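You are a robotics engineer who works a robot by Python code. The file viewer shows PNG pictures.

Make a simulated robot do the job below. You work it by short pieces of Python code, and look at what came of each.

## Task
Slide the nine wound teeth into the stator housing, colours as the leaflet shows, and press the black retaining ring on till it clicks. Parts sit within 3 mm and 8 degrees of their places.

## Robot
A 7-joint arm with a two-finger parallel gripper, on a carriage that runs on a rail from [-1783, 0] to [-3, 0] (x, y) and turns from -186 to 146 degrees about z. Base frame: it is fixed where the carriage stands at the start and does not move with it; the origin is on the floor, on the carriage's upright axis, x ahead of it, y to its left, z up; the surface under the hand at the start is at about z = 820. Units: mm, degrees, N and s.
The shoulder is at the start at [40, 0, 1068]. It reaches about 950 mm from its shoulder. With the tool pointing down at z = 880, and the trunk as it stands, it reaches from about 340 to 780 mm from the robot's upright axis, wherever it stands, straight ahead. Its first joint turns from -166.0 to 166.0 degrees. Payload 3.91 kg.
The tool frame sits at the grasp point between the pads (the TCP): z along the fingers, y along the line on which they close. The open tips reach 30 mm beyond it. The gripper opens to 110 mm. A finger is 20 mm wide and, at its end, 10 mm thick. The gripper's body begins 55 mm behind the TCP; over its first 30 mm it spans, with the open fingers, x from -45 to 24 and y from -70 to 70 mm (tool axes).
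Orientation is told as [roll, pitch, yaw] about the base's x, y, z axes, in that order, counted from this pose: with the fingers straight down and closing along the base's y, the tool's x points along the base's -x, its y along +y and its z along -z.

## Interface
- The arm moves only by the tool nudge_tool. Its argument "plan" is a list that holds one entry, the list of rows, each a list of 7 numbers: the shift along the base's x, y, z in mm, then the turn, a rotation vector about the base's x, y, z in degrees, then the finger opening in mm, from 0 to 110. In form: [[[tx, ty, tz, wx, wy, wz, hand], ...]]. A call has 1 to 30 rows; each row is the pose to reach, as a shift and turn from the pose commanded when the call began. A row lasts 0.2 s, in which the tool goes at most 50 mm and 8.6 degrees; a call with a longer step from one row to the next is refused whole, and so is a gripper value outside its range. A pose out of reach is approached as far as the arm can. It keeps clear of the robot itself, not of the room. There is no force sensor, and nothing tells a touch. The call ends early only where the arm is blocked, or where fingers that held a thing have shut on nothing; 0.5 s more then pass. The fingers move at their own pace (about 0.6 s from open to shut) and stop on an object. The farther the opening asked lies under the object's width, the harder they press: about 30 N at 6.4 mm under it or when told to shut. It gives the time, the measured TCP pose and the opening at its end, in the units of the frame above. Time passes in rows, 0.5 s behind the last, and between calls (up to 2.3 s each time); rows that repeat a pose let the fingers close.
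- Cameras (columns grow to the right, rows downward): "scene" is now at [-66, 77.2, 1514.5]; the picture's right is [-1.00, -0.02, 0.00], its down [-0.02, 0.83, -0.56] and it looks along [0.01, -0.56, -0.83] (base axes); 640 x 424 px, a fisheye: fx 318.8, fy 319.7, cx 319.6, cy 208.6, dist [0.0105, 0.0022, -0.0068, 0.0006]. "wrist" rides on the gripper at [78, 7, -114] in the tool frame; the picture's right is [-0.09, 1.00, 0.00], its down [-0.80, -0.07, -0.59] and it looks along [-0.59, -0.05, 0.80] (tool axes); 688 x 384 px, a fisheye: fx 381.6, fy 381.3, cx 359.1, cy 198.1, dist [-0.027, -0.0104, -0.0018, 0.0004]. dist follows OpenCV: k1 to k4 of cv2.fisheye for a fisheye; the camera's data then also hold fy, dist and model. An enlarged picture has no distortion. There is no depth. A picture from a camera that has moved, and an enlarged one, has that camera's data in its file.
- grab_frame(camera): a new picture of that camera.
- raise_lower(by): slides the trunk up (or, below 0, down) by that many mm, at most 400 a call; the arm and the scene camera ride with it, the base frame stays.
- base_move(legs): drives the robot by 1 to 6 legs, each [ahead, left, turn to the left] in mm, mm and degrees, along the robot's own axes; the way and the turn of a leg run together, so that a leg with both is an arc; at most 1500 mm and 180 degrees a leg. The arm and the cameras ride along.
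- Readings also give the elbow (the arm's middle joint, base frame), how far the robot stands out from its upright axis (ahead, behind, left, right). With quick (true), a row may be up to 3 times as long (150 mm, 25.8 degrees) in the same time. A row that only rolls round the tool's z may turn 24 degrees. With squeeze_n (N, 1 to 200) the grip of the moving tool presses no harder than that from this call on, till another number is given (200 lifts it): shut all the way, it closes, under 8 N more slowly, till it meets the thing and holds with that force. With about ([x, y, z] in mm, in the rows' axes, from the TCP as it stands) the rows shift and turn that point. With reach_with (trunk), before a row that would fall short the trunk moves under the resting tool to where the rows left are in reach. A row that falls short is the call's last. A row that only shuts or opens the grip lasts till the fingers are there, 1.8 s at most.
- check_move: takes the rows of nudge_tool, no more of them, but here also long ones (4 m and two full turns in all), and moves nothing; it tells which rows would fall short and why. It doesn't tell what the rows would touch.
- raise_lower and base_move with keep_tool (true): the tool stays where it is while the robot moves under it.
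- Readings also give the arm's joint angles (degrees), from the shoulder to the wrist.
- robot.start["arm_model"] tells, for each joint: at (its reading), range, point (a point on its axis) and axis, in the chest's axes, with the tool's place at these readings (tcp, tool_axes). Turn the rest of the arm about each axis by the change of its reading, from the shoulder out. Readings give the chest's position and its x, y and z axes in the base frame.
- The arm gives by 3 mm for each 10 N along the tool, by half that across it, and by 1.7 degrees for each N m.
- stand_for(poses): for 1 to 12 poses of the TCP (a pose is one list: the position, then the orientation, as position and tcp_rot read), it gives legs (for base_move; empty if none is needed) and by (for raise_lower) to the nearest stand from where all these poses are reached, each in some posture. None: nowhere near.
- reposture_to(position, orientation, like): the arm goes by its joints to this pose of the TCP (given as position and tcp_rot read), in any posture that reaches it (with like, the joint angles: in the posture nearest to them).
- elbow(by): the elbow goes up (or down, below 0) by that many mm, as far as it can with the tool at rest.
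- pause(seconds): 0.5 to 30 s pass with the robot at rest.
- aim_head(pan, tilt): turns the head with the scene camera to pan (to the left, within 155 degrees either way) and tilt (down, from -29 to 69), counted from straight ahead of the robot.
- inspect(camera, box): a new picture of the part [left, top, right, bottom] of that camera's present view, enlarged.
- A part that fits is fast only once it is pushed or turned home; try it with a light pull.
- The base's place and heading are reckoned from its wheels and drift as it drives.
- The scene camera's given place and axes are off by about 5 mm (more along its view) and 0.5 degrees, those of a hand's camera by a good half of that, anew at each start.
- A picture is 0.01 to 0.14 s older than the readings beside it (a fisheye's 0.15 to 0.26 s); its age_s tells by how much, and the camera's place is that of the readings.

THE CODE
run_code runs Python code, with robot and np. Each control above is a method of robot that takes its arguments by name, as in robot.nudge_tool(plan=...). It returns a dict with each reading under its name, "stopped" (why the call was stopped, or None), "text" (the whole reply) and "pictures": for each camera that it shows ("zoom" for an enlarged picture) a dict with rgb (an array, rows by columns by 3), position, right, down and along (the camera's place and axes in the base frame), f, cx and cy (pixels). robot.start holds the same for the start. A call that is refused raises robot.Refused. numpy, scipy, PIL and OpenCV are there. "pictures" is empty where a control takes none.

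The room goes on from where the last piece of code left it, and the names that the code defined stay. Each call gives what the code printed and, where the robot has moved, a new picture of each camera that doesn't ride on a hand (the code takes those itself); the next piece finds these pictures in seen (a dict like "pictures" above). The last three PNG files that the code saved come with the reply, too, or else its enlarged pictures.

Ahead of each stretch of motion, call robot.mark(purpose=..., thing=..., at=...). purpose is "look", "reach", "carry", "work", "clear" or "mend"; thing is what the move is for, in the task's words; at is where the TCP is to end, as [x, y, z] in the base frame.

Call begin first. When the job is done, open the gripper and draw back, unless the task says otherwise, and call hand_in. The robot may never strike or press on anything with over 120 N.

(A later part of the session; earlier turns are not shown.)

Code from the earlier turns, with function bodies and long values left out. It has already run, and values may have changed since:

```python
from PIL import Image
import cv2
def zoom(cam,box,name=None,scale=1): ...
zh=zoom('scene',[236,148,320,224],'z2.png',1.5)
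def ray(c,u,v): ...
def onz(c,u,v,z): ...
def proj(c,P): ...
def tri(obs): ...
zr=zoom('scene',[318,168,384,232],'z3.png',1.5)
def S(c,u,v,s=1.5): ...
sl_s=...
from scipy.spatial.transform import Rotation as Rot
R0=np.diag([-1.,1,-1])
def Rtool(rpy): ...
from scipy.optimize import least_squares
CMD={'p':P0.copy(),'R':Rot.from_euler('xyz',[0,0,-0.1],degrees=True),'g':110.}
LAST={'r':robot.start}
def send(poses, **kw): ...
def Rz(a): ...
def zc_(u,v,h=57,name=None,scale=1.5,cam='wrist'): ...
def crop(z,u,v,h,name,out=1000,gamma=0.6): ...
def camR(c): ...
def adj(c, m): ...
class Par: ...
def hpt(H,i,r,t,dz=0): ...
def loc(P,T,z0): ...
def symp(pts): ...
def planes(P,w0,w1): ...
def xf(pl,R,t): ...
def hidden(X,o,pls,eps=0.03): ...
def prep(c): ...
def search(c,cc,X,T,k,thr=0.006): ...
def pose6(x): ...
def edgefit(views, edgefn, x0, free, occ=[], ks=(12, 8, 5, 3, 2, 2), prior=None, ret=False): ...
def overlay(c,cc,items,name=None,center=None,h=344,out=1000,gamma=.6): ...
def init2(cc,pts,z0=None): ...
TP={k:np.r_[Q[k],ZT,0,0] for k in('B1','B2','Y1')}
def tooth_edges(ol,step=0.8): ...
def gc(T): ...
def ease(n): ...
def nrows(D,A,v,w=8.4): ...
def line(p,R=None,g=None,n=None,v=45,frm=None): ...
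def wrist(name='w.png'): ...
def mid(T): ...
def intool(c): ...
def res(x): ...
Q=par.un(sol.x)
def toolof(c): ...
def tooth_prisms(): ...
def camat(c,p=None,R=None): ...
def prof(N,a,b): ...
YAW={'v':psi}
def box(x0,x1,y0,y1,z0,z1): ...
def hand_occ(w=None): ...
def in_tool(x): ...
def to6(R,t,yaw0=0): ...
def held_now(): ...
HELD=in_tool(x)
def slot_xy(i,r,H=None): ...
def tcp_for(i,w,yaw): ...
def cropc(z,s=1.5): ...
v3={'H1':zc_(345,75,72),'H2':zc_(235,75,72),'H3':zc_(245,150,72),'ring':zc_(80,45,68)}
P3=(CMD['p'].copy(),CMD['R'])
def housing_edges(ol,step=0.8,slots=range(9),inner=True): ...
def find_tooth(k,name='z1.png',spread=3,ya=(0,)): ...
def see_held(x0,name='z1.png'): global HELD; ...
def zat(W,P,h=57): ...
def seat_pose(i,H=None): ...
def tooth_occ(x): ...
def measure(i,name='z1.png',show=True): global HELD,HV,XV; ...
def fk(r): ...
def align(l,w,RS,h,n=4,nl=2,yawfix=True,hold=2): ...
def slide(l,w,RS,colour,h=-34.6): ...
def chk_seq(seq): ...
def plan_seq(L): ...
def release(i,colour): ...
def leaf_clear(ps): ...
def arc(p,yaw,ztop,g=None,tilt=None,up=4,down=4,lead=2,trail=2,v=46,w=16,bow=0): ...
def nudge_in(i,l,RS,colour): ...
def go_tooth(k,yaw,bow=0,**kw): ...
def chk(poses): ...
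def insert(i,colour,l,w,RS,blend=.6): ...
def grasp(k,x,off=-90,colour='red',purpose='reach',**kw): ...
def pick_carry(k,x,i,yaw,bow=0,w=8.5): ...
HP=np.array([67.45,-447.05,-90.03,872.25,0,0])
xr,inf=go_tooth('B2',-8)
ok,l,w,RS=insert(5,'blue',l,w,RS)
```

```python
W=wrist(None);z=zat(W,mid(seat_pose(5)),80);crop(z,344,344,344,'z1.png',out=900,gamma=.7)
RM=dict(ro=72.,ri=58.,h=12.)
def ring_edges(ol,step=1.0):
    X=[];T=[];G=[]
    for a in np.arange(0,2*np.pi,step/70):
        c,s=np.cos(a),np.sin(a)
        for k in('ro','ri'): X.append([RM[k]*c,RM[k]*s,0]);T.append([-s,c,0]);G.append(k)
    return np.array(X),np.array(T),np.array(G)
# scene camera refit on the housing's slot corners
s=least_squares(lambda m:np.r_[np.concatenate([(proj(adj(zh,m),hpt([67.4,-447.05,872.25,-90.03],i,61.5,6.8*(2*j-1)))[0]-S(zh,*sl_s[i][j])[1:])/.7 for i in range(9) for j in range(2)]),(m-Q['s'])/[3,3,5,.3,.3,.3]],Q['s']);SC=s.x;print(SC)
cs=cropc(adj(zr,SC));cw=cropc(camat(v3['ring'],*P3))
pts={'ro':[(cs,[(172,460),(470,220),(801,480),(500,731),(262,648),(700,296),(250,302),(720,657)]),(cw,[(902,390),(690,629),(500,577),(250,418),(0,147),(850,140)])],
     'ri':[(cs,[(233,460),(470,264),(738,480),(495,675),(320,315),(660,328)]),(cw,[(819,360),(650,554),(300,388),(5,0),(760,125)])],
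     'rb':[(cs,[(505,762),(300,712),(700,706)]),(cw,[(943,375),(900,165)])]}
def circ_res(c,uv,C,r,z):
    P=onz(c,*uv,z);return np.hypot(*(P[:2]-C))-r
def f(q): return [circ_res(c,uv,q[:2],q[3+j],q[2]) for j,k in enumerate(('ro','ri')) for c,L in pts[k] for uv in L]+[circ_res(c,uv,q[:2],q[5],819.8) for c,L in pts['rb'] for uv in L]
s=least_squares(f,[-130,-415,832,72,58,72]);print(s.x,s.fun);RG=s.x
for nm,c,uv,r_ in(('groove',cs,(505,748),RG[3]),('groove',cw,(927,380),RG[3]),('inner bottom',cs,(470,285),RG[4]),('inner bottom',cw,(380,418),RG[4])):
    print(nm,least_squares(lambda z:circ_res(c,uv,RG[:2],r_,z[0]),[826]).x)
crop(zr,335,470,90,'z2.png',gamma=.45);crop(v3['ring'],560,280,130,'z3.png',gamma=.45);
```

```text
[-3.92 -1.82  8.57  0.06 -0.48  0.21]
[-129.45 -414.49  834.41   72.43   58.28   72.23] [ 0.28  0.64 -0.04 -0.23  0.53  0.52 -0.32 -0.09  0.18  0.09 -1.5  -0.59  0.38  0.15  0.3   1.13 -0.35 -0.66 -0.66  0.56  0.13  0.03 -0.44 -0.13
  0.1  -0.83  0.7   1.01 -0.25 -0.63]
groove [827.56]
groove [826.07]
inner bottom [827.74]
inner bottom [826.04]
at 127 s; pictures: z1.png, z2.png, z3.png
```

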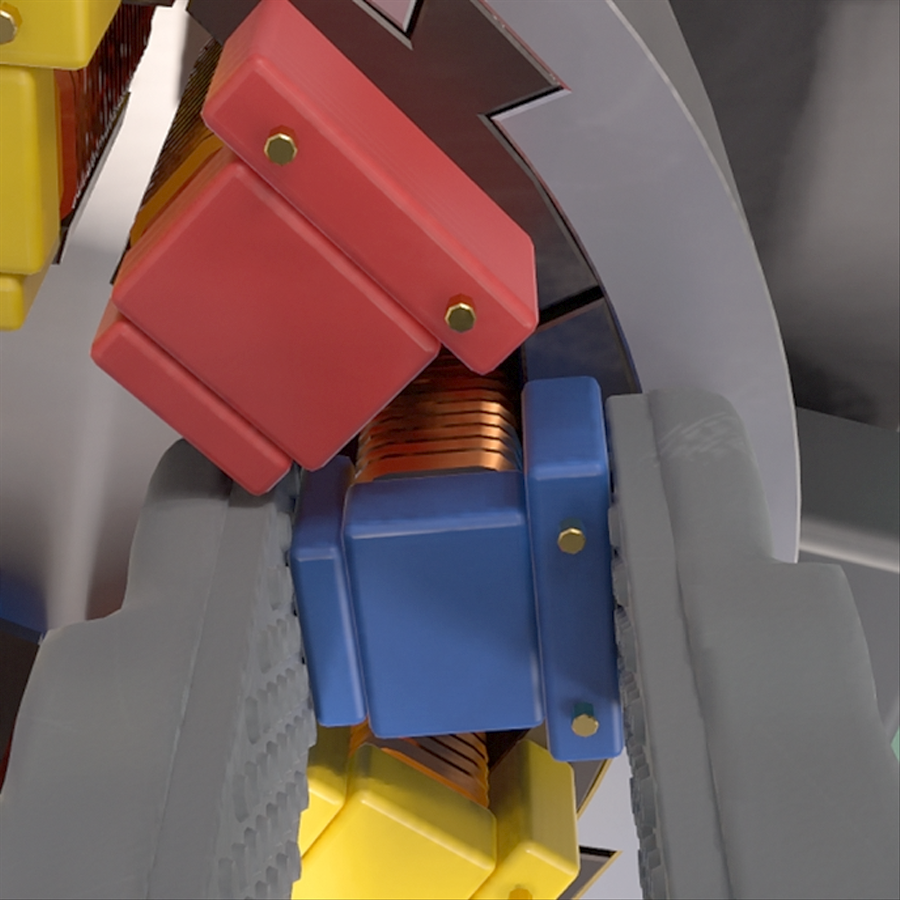

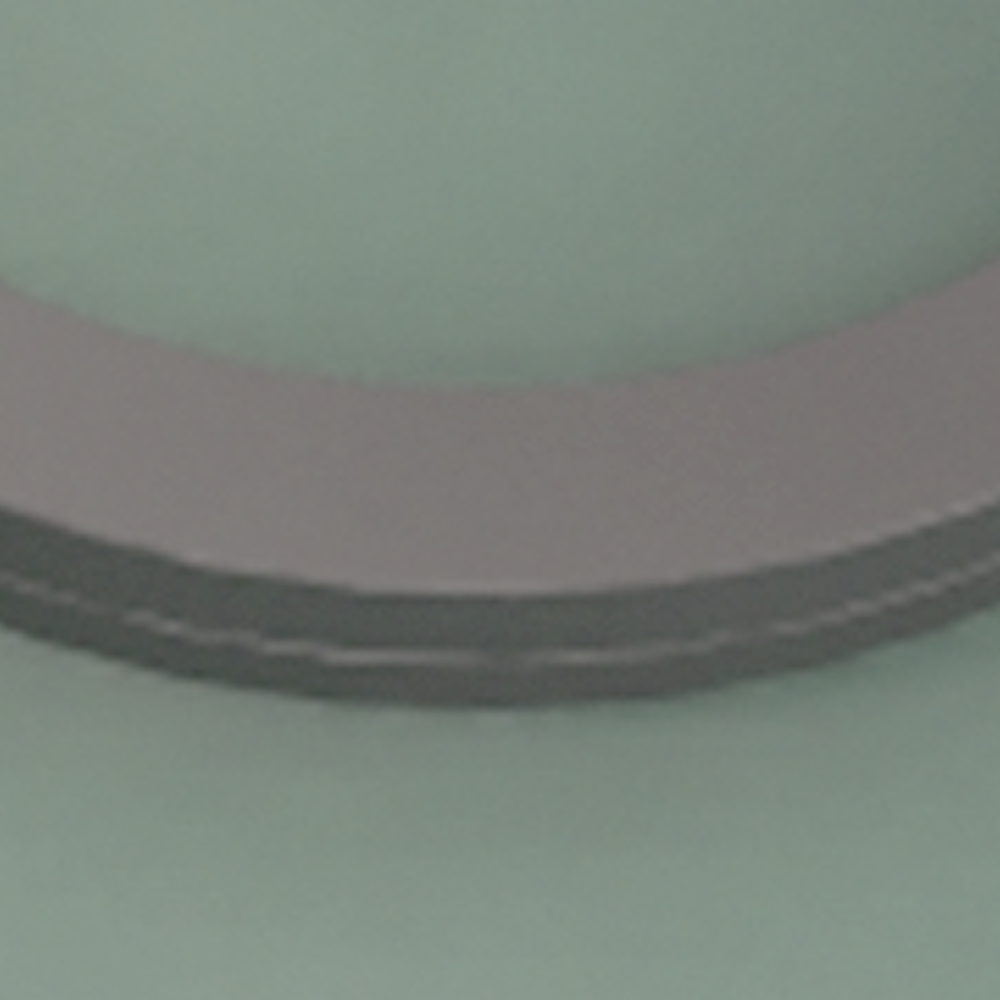

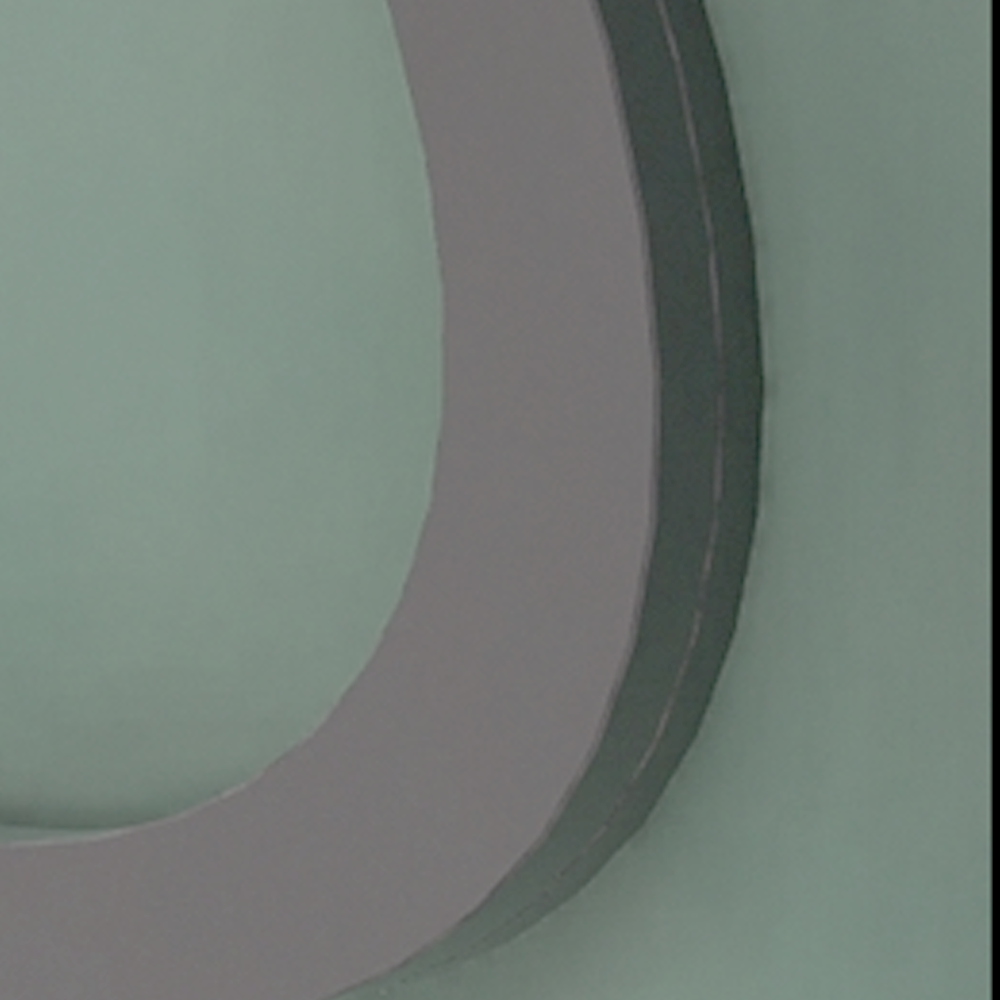

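```python
RM.update(ro=72.3,ri=58.3,h=14.)
RP=np.array([RG[0],RG[1],0,834.0,0,0])
release(5,'blue')
tg=[RP[0],RP[1]+64.9,895]
ps=arc(tg,0,945,g=34,up=3,lead=2,trail=2,down=4,w=8.5);ps=[(p,R,40 if j<3 else 34) for j,(p,R,g) in enumerate(ps)];ps+=[ps[-1]]*3
print(np.array([p for p,_,_ in ps]));assert chk(ps) and LAST['r']['grip_width']>35
assert all(p[2]>930 for p,_,_ in ps[2:] if p[0]>-45)
robot.mark(purpose='reach',thing='black retaining ring',at=[float(tg[0]),float(tg[1]),859.])
r=send(ps);YAW['v']=0
W=wrist()
def ring_views(x,angs=(90,160,215,270,325),h=80):
    W=wrist(None);R,t=pose6(x);vw=[]
    for a in angs:
        u,v=proj(camat(W),R@[65*np.cos(np.radians(a)),65*np.sin(np.radians(a)),0]+t)[0];c=zc_(np.clip(u,h,688-h),np.clip(v,h,170),h);vw.append((c,camat(c)))
    return vw
vw=ring_views(RP)
x,inf,Ms=edgefit(vw,ring_edges,RP,[0,1,3],hand_occ(),ks=(14,10,6,4),ret=True);print(x,inf)
oo=[overlay(c,cc,[(ring_edges,x,hand_occ(),(255,0,0))],out=600,gamma=.6) for c,cc in vw]
Image.fromarray(np.vstack([np.hstack(oo[:2]),np.hstack(oo[2:4])])).save('z1.png')
zs=zc_(277,186,34,'z2.png',cam='scene')
```

```text
rows 2 cmd [  52.64 -409.65  904.05] [ 0.    0.   19.73] | got [53.2, -408.3, 903.8] [0.0, -0.1, 19.9] g 40.4 j [77.9, 25.0, -12.1, 124.7, 10.0, 31.2, -117.3] stopped None t 127.8
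[[  52.64 -409.65  913.73]
 [  52.64 -409.65  935.71]
 [  45.14 -407.18  945.  ]
 [  19.5  -398.72  945.  ]
 [ -18.62 -386.15  945.  ]
 [ -59.   -372.83  945.  ]
 [ -96.98 -360.3   945.  ]
 [-122.28 -351.96  938.55]
 [-129.45 -349.59  919.79]
 [-129.45 -349.59  901.18]
 [-129.45 -349.59  895.  ]
 [-129.45 -349.59  895.  ]
 [-129.45 -349.59  895.  ]
 [-129.45 -349.59  895.  ]]
every row is in reach
rows 14 cmd [-129.45 -349.59  895.  ] [0. 0. 0.] | got [-129.5, -347.5, 895.2] [0.0, -0.2, 0.1] g 34.4 j [99.7, 24.8, -18.7, 128.8, 16.7, 28.6, -131.7] stopped None t 130.7
[-128.27 -416.6     0.    833.73    0.      0.  ] {'n': 1349, 'med': 0.52, 'inl': 0.68}
at 131 s; pictures: scene, w.png, z1.png, z2.png
```

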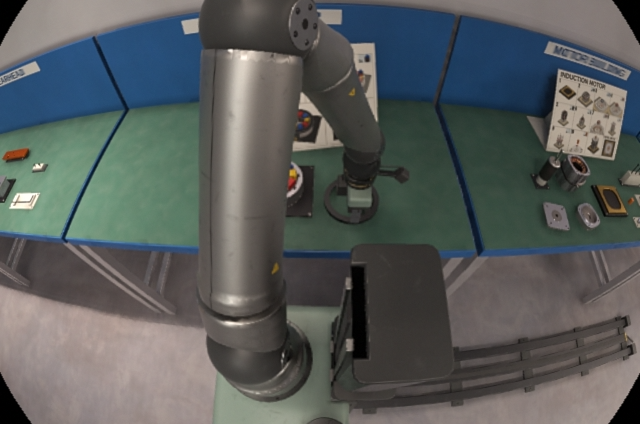

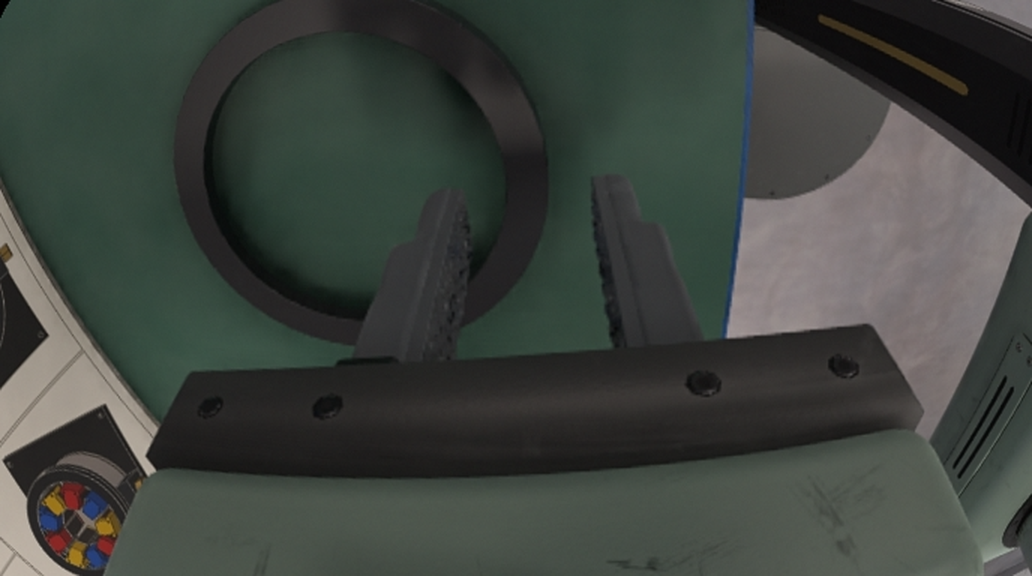

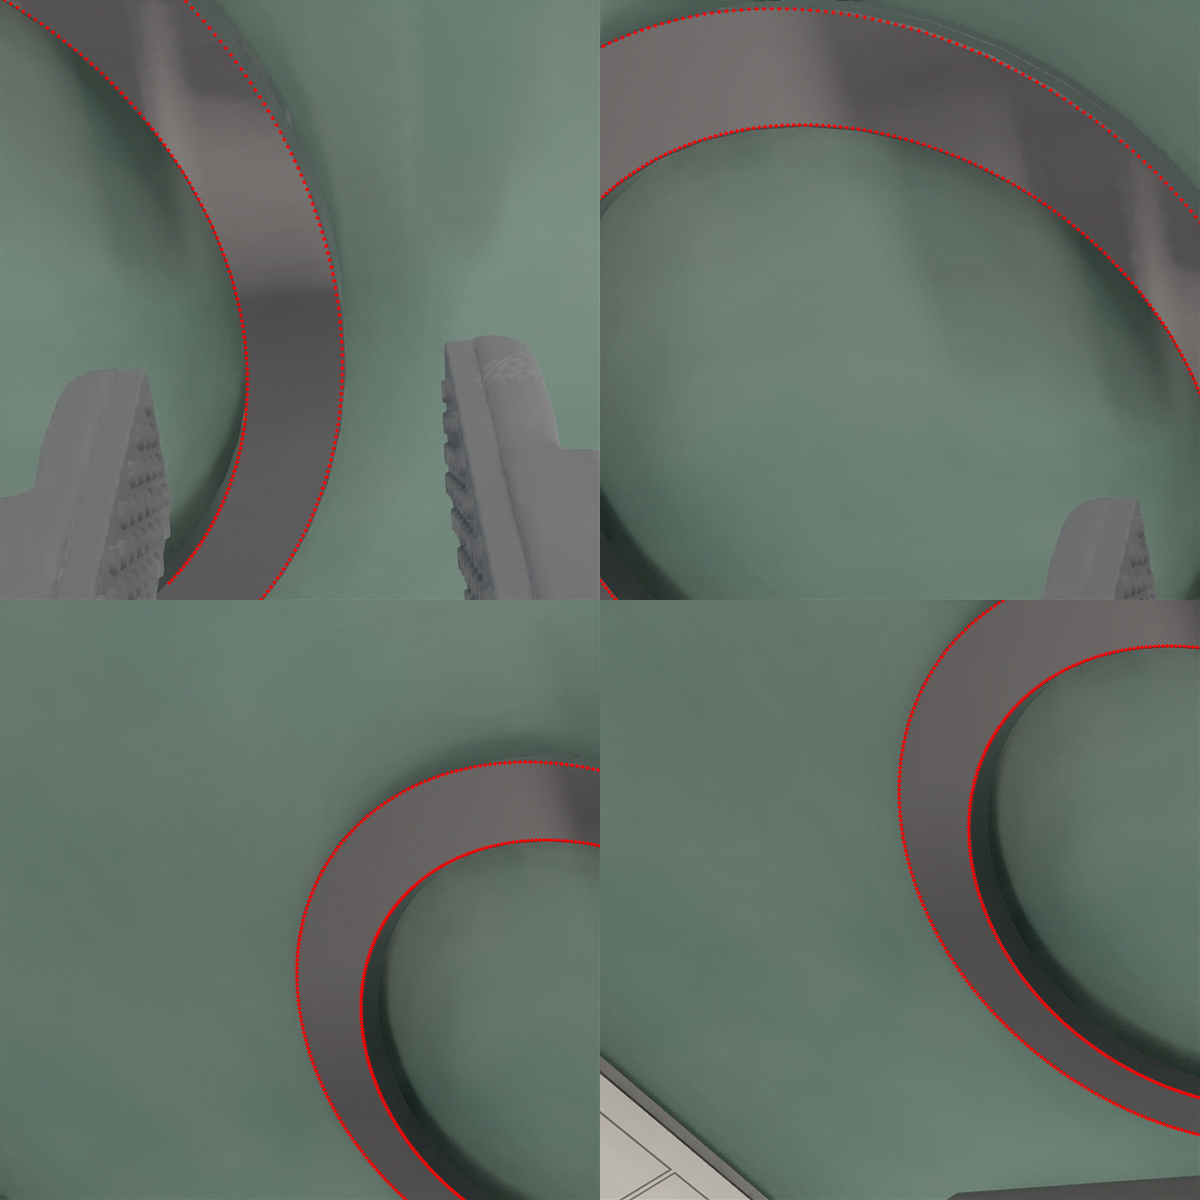

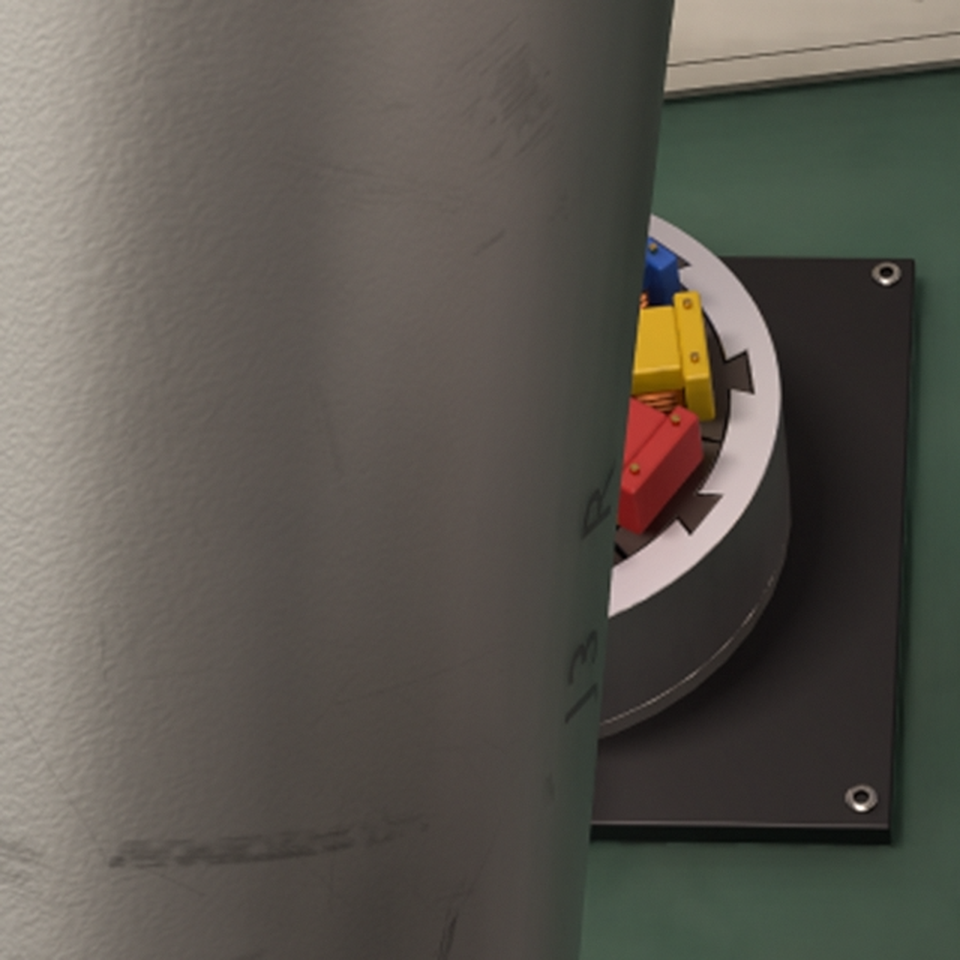

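```python
for it in range(3):
    x,inf,Ms=edgefit(vw,ring_edges,x,[0,1,4,5],hand_occ(),ks=(4,3),ret=True)
    R,t=pose6(x);dd={'ro':[],'ri':[]}
    for cc,X,q,n,w_,G,c in Ms:
        for qi,gi in zip(q,G):
            d=R.T@ray(cc,*qi);o=R.T@(cc['position']-t);dd[gi].append(np.hypot(*(o-d*o[2]/d[2])[:2]))
    RM.update(ro=np.median(dd['ro']),ri=np.median(dd['ri']));print(x,inf,RM)
def circ_score(vw,x,r_,dz,a0,a1):
    R,t=pose6(x);a=np.radians(np.arange(a0,a1,.5));X=np.c_[r_*np.cos(a),r_*np.sin(a),0*a+dz]@R.T+t;T=np.c_[-np.sin(a),np.cos(a),0*a]@R.T;o=[]
    for c,cc in vw:
        L=prep(c);p=proj(cc,X);tt=proj(cc,X+.1*T)-p;tt/=np.linalg.norm(tt,axis=1)[:,None];n=np.c_[-tt[:,1],tt[:,0]];ok=(p.min(1)>3)&(p.max(1)<L.shape[0]-4)
        if ok.any():
            g=np.stack([p+n*.7,p-n*.7],1)[ok].astype(np.float32);V=cv2.remap(L,g[...,0],g[...,1],cv2.INTER_LINEAR);o+=list(np.linalg.norm(V[:,0]-V[:,1],axis=1))
    return np.mean(o) if o else 0
dz=np.arange(-18,-2,.25)
print('outer bottom',dz[np.argmax([circ_score(vw,x,RM['ro'],d,110,160) for d in dz])],'inner bottom',dz[np.argmax([circ_score(vw,x,RM['ri'],d,250,340) for d in dz])])
RP=x.copy();RP[4:]=0
rc=(RM['ro']+np.sqrt(RM['ri']**2-100))/2
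tg=np.array([RP[0]-.3,RP[1]+.5+rc,833.9-6+30])
robot.mark(purpose='reach',thing='black retaining ring',at=list(map(float,tg)))
ps=line(tg,n=4);ps+=[ps[-1],(tg,CMD['R'],0)]
r=send(ps)
def see_ring(x0,name='z1.png',occ2=[],ks=(20,14,10,6,4,3)):
    global HELD,vw
    vw=ring_views(x0,(100,150,215,270,325))
    x,inf=edgefit(vw,ring_edges,x0,[0,1,3,4,5],hand_occ()+occ2,ks=ks);HELD=in_tool(x);print('ring',x,inf,'in tool',HELD[1],HELD[0][:,2])
    oo=[overlay(c,cc,[(ring_edges,x,hand_occ()+occ2,(255,0,0))],out=600,gamma=.6) for c,cc in vw]
    if name: Image.fromarray(np.vstack([np.hstack([oo[2],oo[1]]),np.hstack([oo[3],oo[0]])])).save(name)
    return x,inf
x,inf=see_ring(RP)
```

```text
[-128.25 -416.55    0.    833.73   -0.11    0.36] {'n': 1351, 'med': 0.47, 'inl': 0.74} {'ro': np.float64(72.33214014750399), 'ri': np.float64(58.28965329533317), 'h': 14.0}
[-128.27 -416.5     0.    833.73   -0.1     0.59] {'n': 1352, 'med': 0.54, 'inl': 0.72} {'ro': np.float64(72.37057536971079), 'ri': np.float64(58.274503400090396), 'h': 14.0}
[-128.28 -416.5     0.    833.73   -0.08    0.59] {'n': 1354, 'med': 0.55, 'inl': 0.71} {'ro': np.float64(72.40705315210582), 'ri': np.float64(58.267995749711204), 'h': 14.0}
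outer bottom -14.5 inner bottom -13.5
rows 6 cmd [-128.58 -351.1   857.9 ] [0. 0. 0.] | got [-129.5, -350.4, 857.3] [0.1, -0.2, 0.1] g 14.0 j [102.6, 30.1, -15.2, 128.6, 19.7, 23.5, -134.1] stopped None t 132.3
ring [-127.88 -416.61    0.    832.44   -0.35    0.52] {'n': 989, 'med': 0.51, 'inl': 0.79} in tool [ -0.71 -65.51  25.46] [-0.01  0.01 -1.  ]
at 132 s; pictures: scene, z1.png
```

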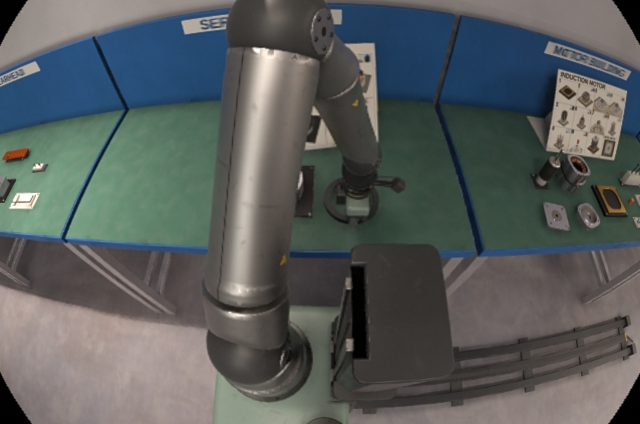

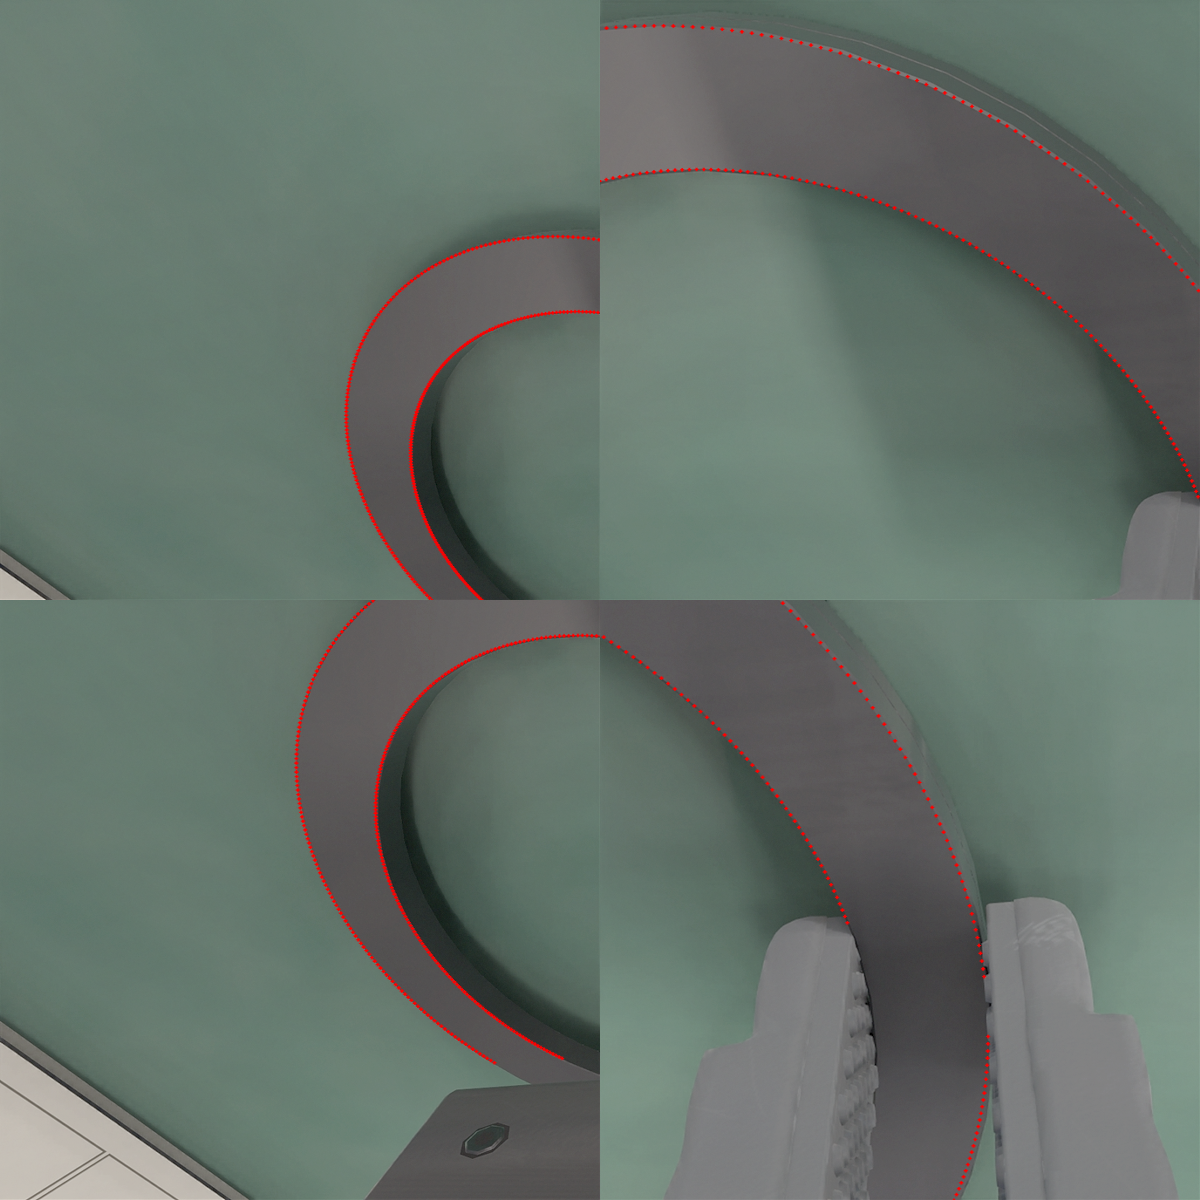

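```python
RM.update(ro=72.3,ri=58.3)
x0,inf=see_ring(x,None)
robot.mark(purpose='carry',thing='black retaining ring',at=[67.4,-385.,921.])
ps=line(CMD['p']+[0,0,14],n=3);r=send(ps+[ps[-1]])
x,inf=see_ring(held_now())
```

```text
ring [-127.91 -416.39    0.    832.84   -0.25    0.61] {'n': 993, 'med': 0.41, 'inl': 0.83} in tool [ -0.67 -65.29  25.06] [-0.01  0.   -1.  ]
rows 4 cmd [-128.58 -351.1   871.9 ] [0. 0. 0.] | got [-129.8, -349.3, 871.3] [0.1, -0.1, 0.1] g 14.0 j [101.5, 28.1, -16.5, 128.7, 18.4, 25.5, -132.9] stopped None t 133.4
ring [-127.96 -415.96   -0.    847.59    0.22    0.78] {'n': 994, 'med': 0.58, 'inl': 0.76} in tool [ -0.63 -64.86  24.31] [-0.01 -0.   -1.  ]
at 133 s; pictures: scene, z1.png
```

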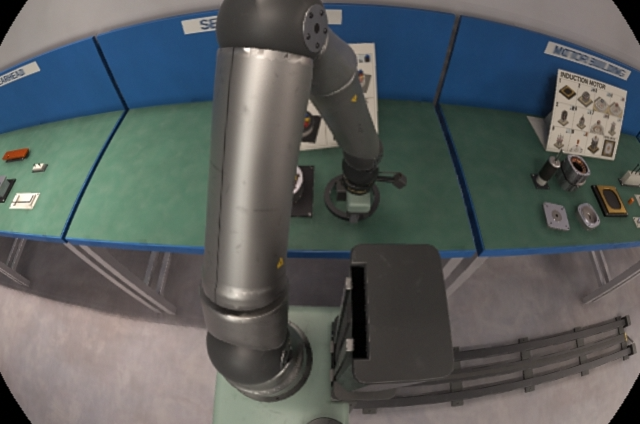

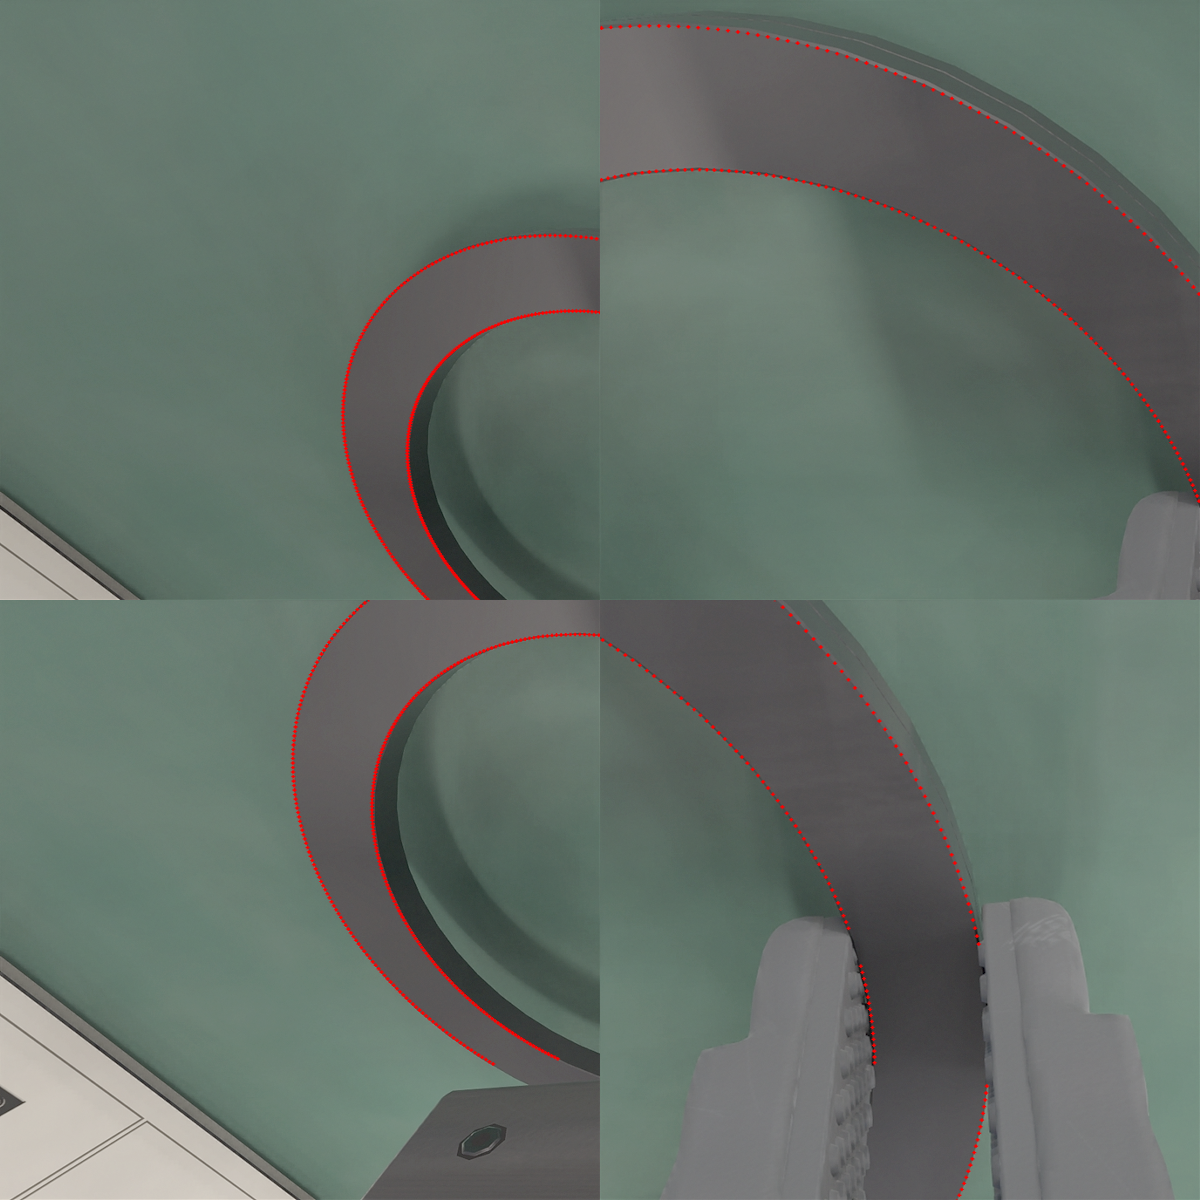

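```python
xl=x.copy();xl[4:]=0
xl,inf=edgefit(vw,ring_edges,xl,[0,1,3],hand_occ(),ks=(5,4,3));print(xl,inf,in_tool(xl)[1])
HELD=(R0.copy(),np.array([-.5,-65.05,24.4]));HR=HELD
TH=7.3;RXT=Rot.from_euler('x',TH,degrees=True)
def ring_tcp(dy,dz,H=None):
    H=HP if H is None else H;th=np.radians(TH)
    c=np.array([H[0],H[1]-1.68+dy,H[3]+67.55*np.tan(th)+8/np.cos(th)-.2+dz]);return c-RXT.as_matrix()@R0@HR[1]
HP=np.array([67.4,-446.9,-90.03,872.4,0,0])
tg=ring_tcp(-1.8,9);print(tg,ring_tcp(0,0))
ps=arc(tg,0,956,tilt=RXT.as_rotvec(),up=5,lead=3,down=5,trail=4,v=36);ps+=[ps[-1]]*2
print(np.array([p for p,_,_ in ps]),leaf_clear(ps));assert chk(ps)
robot.mark(purpose='carry',thing='black retaining ring',at=list(map(float,ring_tcp(0,0))))
r=send(ps)
W=wrist()
SO=sum([tooth_occ(seat_pose(j)) for j in range(9)],[])
x,inf=see_ring(held_now(),occ2=SO,ks=(8,6,4,3))
zs=zc_(277,182,36,'z2.png',cam='scene')
```

```text
[-127.95 -416.37   -0.    847.15    0.      0.  ] {'n': 985, 'med': 0.38, 'inl': 0.79} [ -0.64 -65.27  24.75]
[  66.9  -388.96  930.39] [  66.9  -387.16  921.39]
[[-128.58 -351.1   878.57]
 [-128.58 -351.1   900.14]
 [-128.58 -351.1   928.29]
 [-123.01 -352.18  949.62]
 [-103.94 -355.87  956.  ]
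 [ -75.59 -361.36  956.  ]
 [ -45.56 -367.18  956.  ]
 [ -15.53 -372.99  956.  ]
 [  14.51 -378.81  956.  ]
 [  42.75 -384.28  956.  ]
 [  61.57 -387.92  956.  ]
 [  66.9  -388.96  953.97]
 [  66.9  -388.96  947.4 ]
 [  66.9  -388.96  938.82]
 [  66.9  -388.96  932.33]
 [  66.9  -388.96  930.39]
 [  66.9  -388.96  930.39]
 [  66.9  -388.96  930.39]] 169.1705374285894
every row is in reach
rows 18 cmd [  66.9  -388.96  930.39] [7.3 0.  0. ] | got [67.2, -386.5, 931.1] [7.2, -0.2, 0.1] g 14.0 j [71.4, 22.8, -17.4, 123.2, 10.4, 42.7, -96.1] stopped None t 137.1
ring [  67.42 -450.28    0.    898.34    7.74    0.22] {'n': 988, 'med': 0.33, 'inl': 0.84} in tool [ -0.52 -64.9   23.99] [-0.   -0.01 -1.  ]
at 137 s; pictures: scene, w.png, z1.png, z2.png
```

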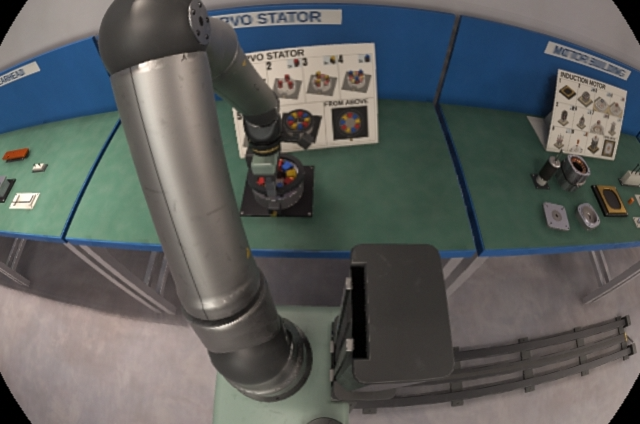

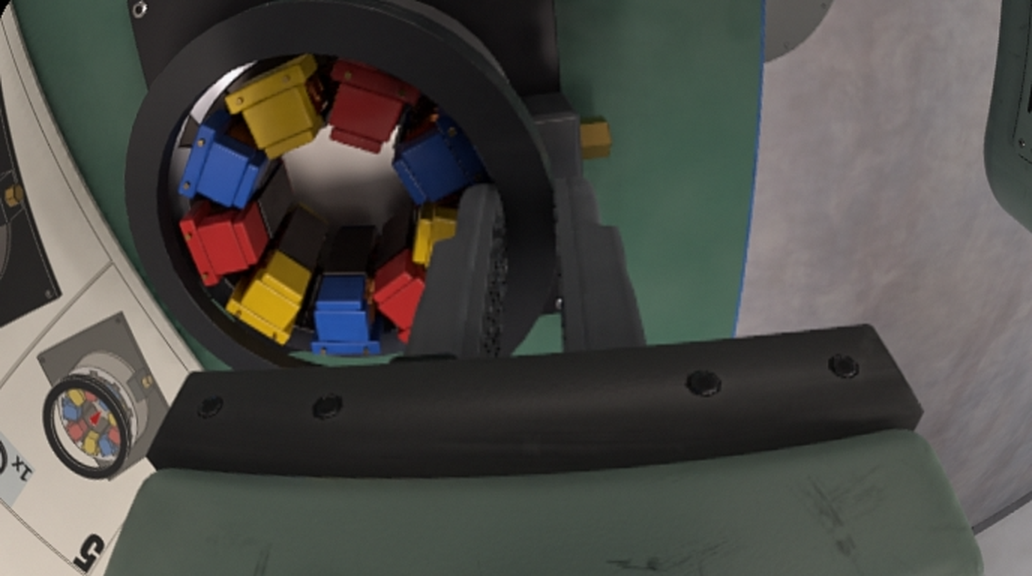

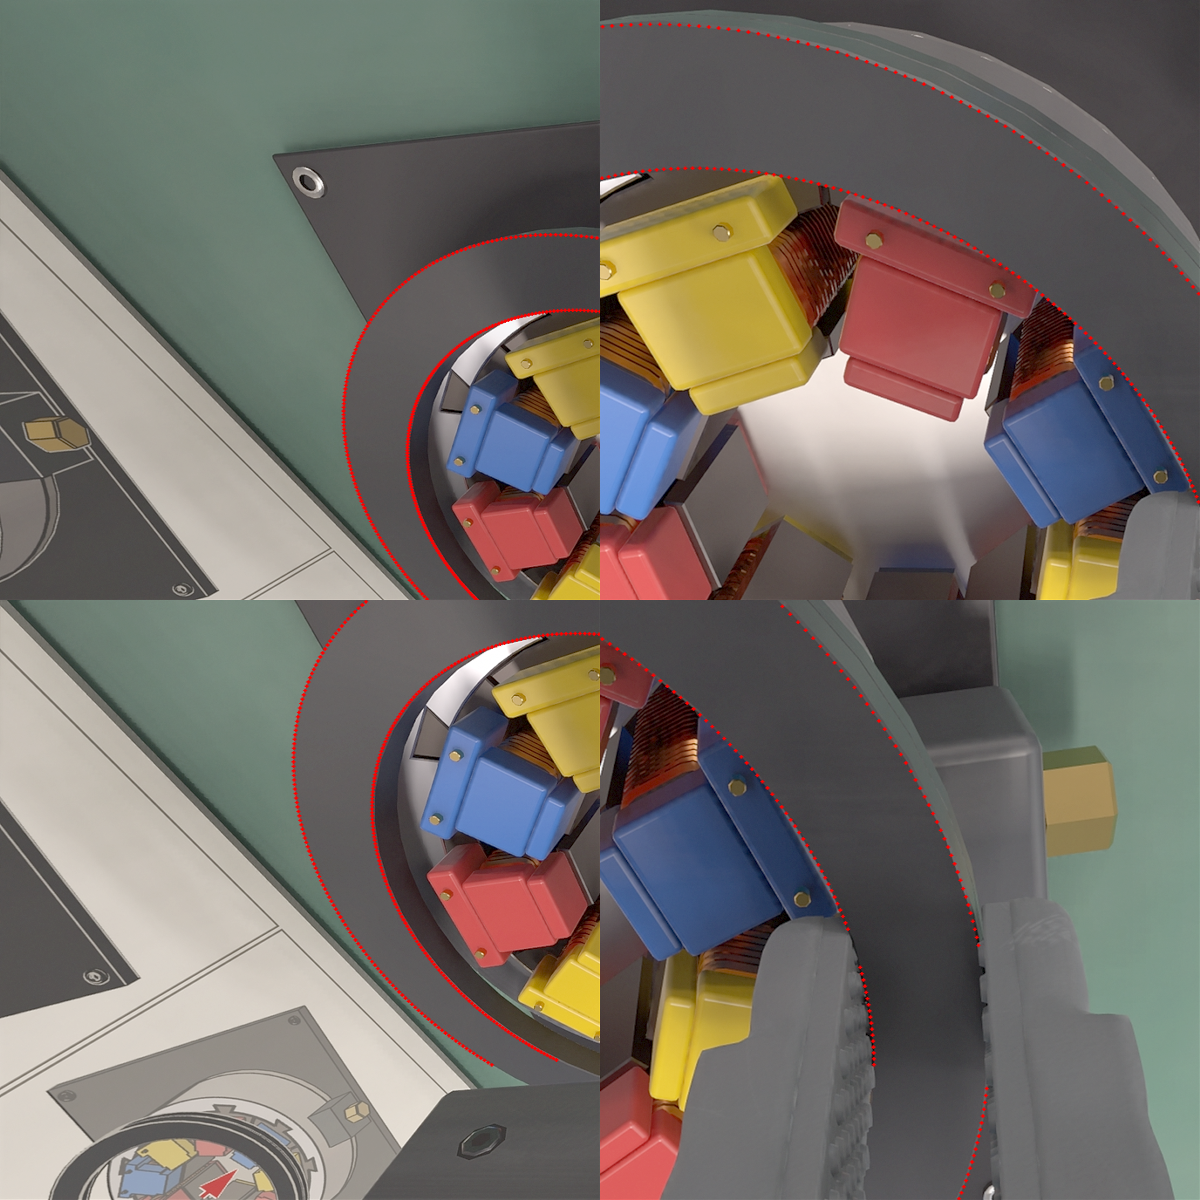

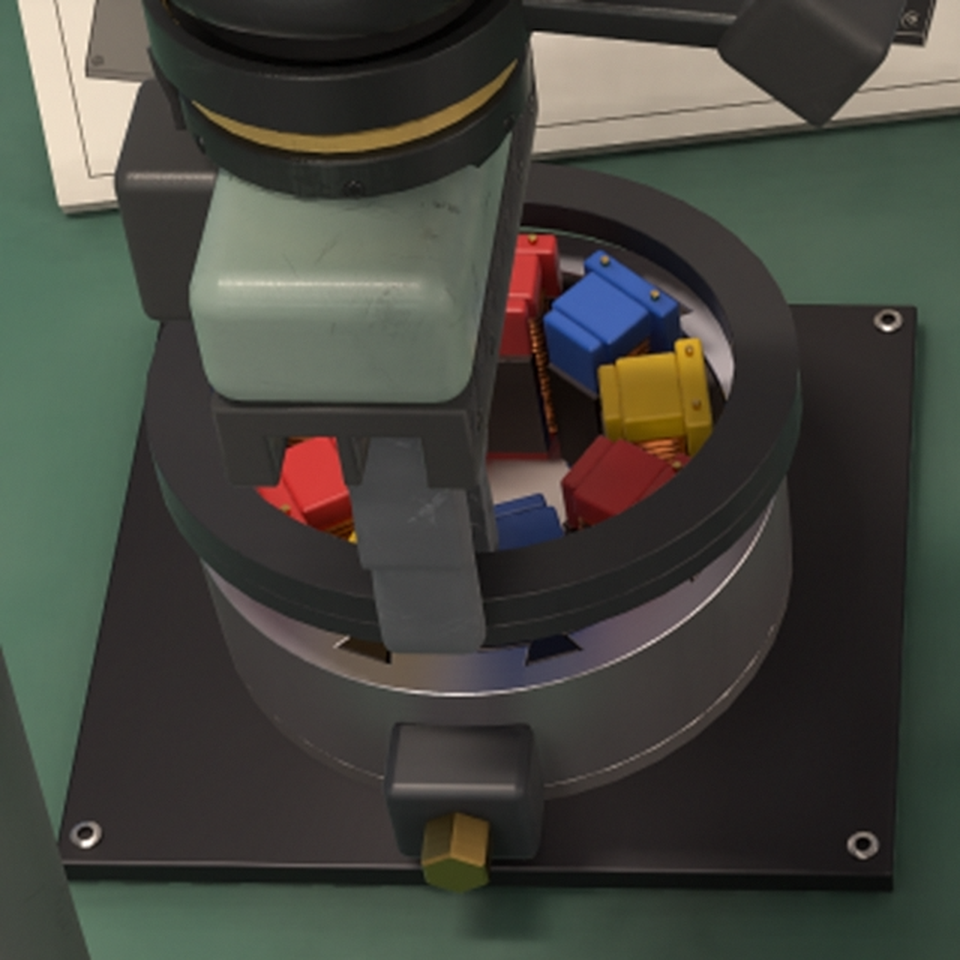

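```python
def ring_occ(x):
    R,t=pose6(x);o=[]
    for a in np.arange(0,360,15):
        a0,a1=np.radians([a,a+15]);u=lambda r_,b:(r_*np.cos(b),r_*np.sin(b))
        o.append(xf(planes(np.array([u(58.3,a0),u(73,a0),u(73,a1),u(58.3,a1)]),-8,0),R,t))
        o.append(xf(planes(np.array([u(68.3,a0),u(73,a0),u(73,a1),u(68.3,a1)]),-14,0),R,t))
    return o
H0=np.zeros(6);SO0=[tooth_occ(seat_pose(j,H0)) for j in range(9)]
def asm_edges(ol):
    Xs=[];Ts=[];Gs=[]
    for j in range(9):
        R,t=pose6(seat_pose(j,H0));X,T,G=tooth_edges(R.T@(ol-t),step=1.2);X=X@R.T+t;T=T@R.T
        k=(X[:,2]>-.5)&~hidden(X,ol,sum([SO0[m] for m in range(9) if m!=j],[]))
        Xs.append(X[k]);Ts.append(T[k]);Gs.append(G[k])
    return np.vstack(Xs),np.vstack(Ts),np.concatenate(Gs)
def fit_asm(xring,name='z1.png'):
    occ=hand_occ()+ring_occ(xring);R,t=pose6(HP);E=asm_edges(R.T@(vw[0][1]['position']-t));ef=lambda ol:E
    H,hi=edgefit(vw,ef,HP,[0,1,2,3],occ,ks=(14,10,8,6,6));print('teeth ring',H,hi)
    if name:
        oo=[overlay(c,cc,[(ef,H,occ,(0,255,255)),(ring_edges,xring,hand_occ(),(255,0,0))],out=600,gamma=.6) for c,cc in vw]
        Image.fromarray(np.vstack([np.hstack([oo[2],oo[1]]),np.hstack([oo[4],oo[0]])])).save(name)
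    return H
H=fit_asm(x)
occ=hand_occ()+ring_occ(x)
for j in range(9):
    so=sum([tooth_occ(seat_pose(m,H)) for m in range(9) if m!=j],[])
    try:
        y,inf=edgefit(vw,tooth_edges,seat_pose(j,H),[0,1,2,3],occ+so,ks=(8,5,3));print(j,y[:4]-seat_pose(j,H)[:4],inf)
    except Exception as e_: print(j,e_)
```

```text
teeth ring [  67.31 -447.43  -90.35  872.54    0.      0.  ] {'n': 1683, 'med': 0.67, 'inl': 0.68}
0 [ 0.18 -0.15  0.42 -0.23] {'n': 800, 'med': 0.25, 'inl': 0.88}
1 [-0.29  0.19  0.13  0.42] {'n': 801, 'med': 0.46, 'inl': 0.81}
2 [ 0.24  0.03  0.11 -0.7 ] {'n': 409, 'med': 0.23, 'inl': 0.88}
3 [-1.08  0.39  0.41  1.29] {'n': 218, 'med': 0.14, 'inl': 0.94}
4 [-9.17  2.85  1.64 15.34] {'n': 118, 'med': 0.57, 'inl': 0.76}
5 [ 0.63 -0.13 -0.33 -1.53] {'n': 324, 'med': 0.46, 'inl': 0.83}
6 [-0.05 -0.29  0.46 -0.93] {'n': 158, 'med': 0.45, 'inl': 0.77}
7 [ 0.36 -0.41  0.22 -0.91] {'n': 439, 'med': 0.43, 'inl': 0.85}
8 [ 0.4  -0.55  0.56 -0.75] {'n': 779, 'med': 0.43, 'inl': 0.82}
at 137 s; pictures: z1.png
```

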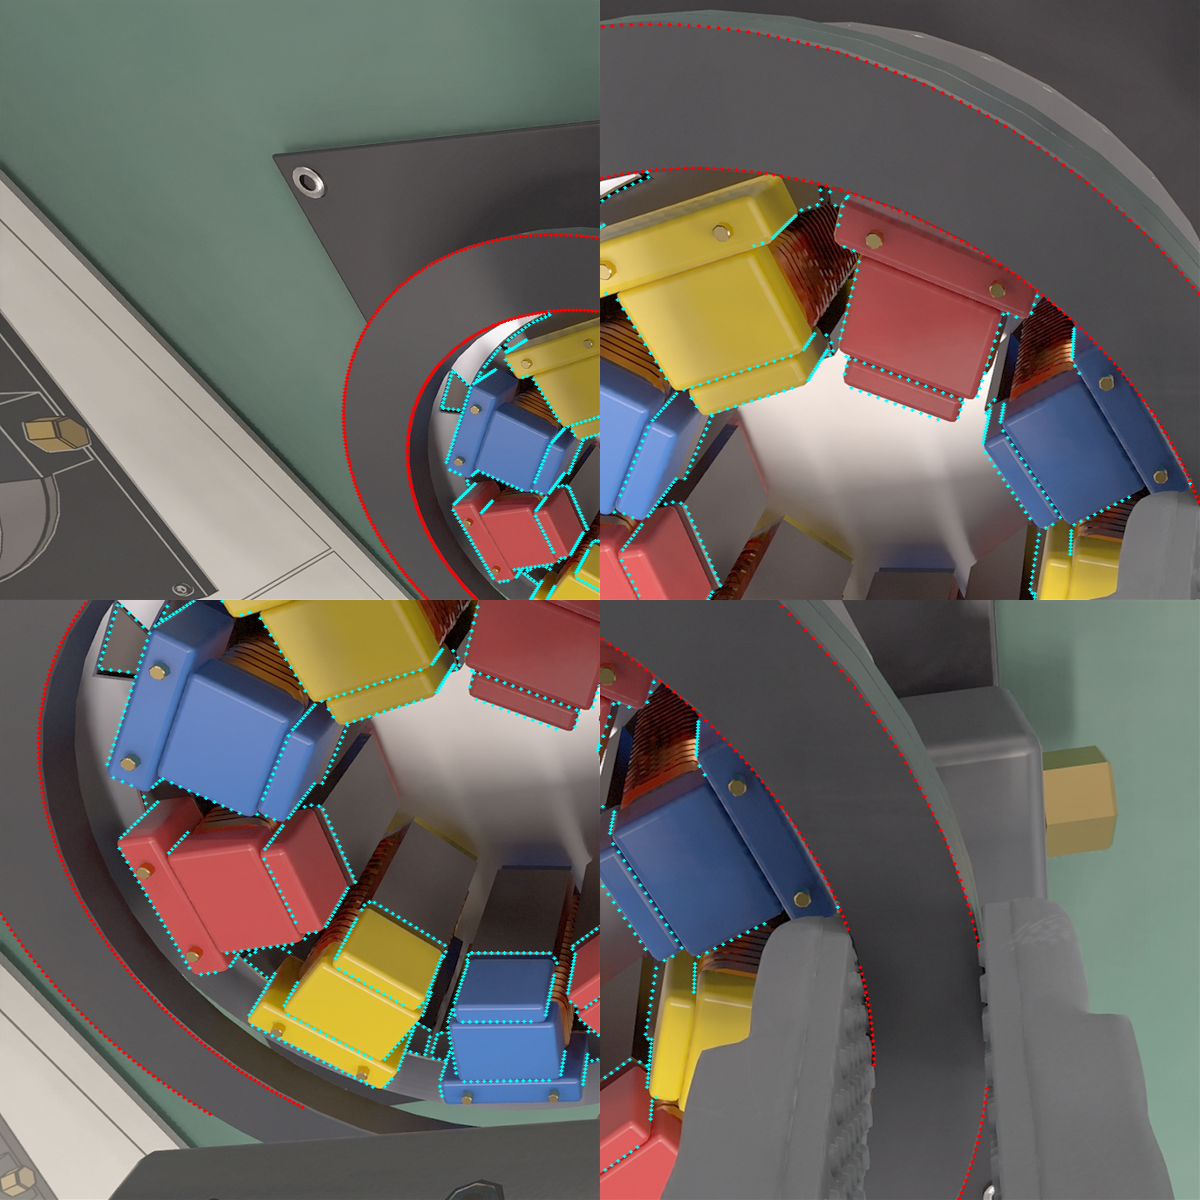

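```python
Hh=np.array([67.35,-447.1,-90,872.45,0,0]);a=ring_tcp(-1.8,9,Hh);b=ring_tcp(.4,0,Hh)
sz=prof(6,0,4);sy=prof(6,3,6)
ps=[(np.array([a[0],a[1]+(b[1]-a[1])*sy[j],a[2]+(b[2]-a[2])*sz[j]]),RXT,0) for j in range(6)];ps+=[ps[-1]]*2
r=send(ps)
x,inf=see_ring(held_now(),None,occ2=SO,ks=(12,8,6,4,3));H=fit_asm(x);print('ring - housing',x[[0,1,3]]-H[[0,1,3]])
zs=zc_(277,182,36,'z2.png',cam='scene')
```

```text
rows 8 cmd [  66.85 -386.96  921.44] [7.3 0.  0. ] | got [66.5, -387.4, 920.5] [7.2, -0.2, 0.0] g 14.0 j [71.7, 23.7, -17.1, 123.7, 11.0, 41.2, -96.7] stopped None t 138.8
ring [  67.35 -448.29    0.    889.32    7.69    0.25] {'n': 956, 'med': 0.32, 'inl': 0.86} in tool [ -0.5  -64.91  24.07] [-0.   -0.01 -1.  ]
teeth ring [  67.53 -446.16  -90.36  871.6     0.      0.  ] {'n': 1606, 'med': 0.66, 'inl': 0.71}
ring - housing [-0.18 -2.12 17.72]
at 139 s; pictures: scene, z1.png, z2.png
```

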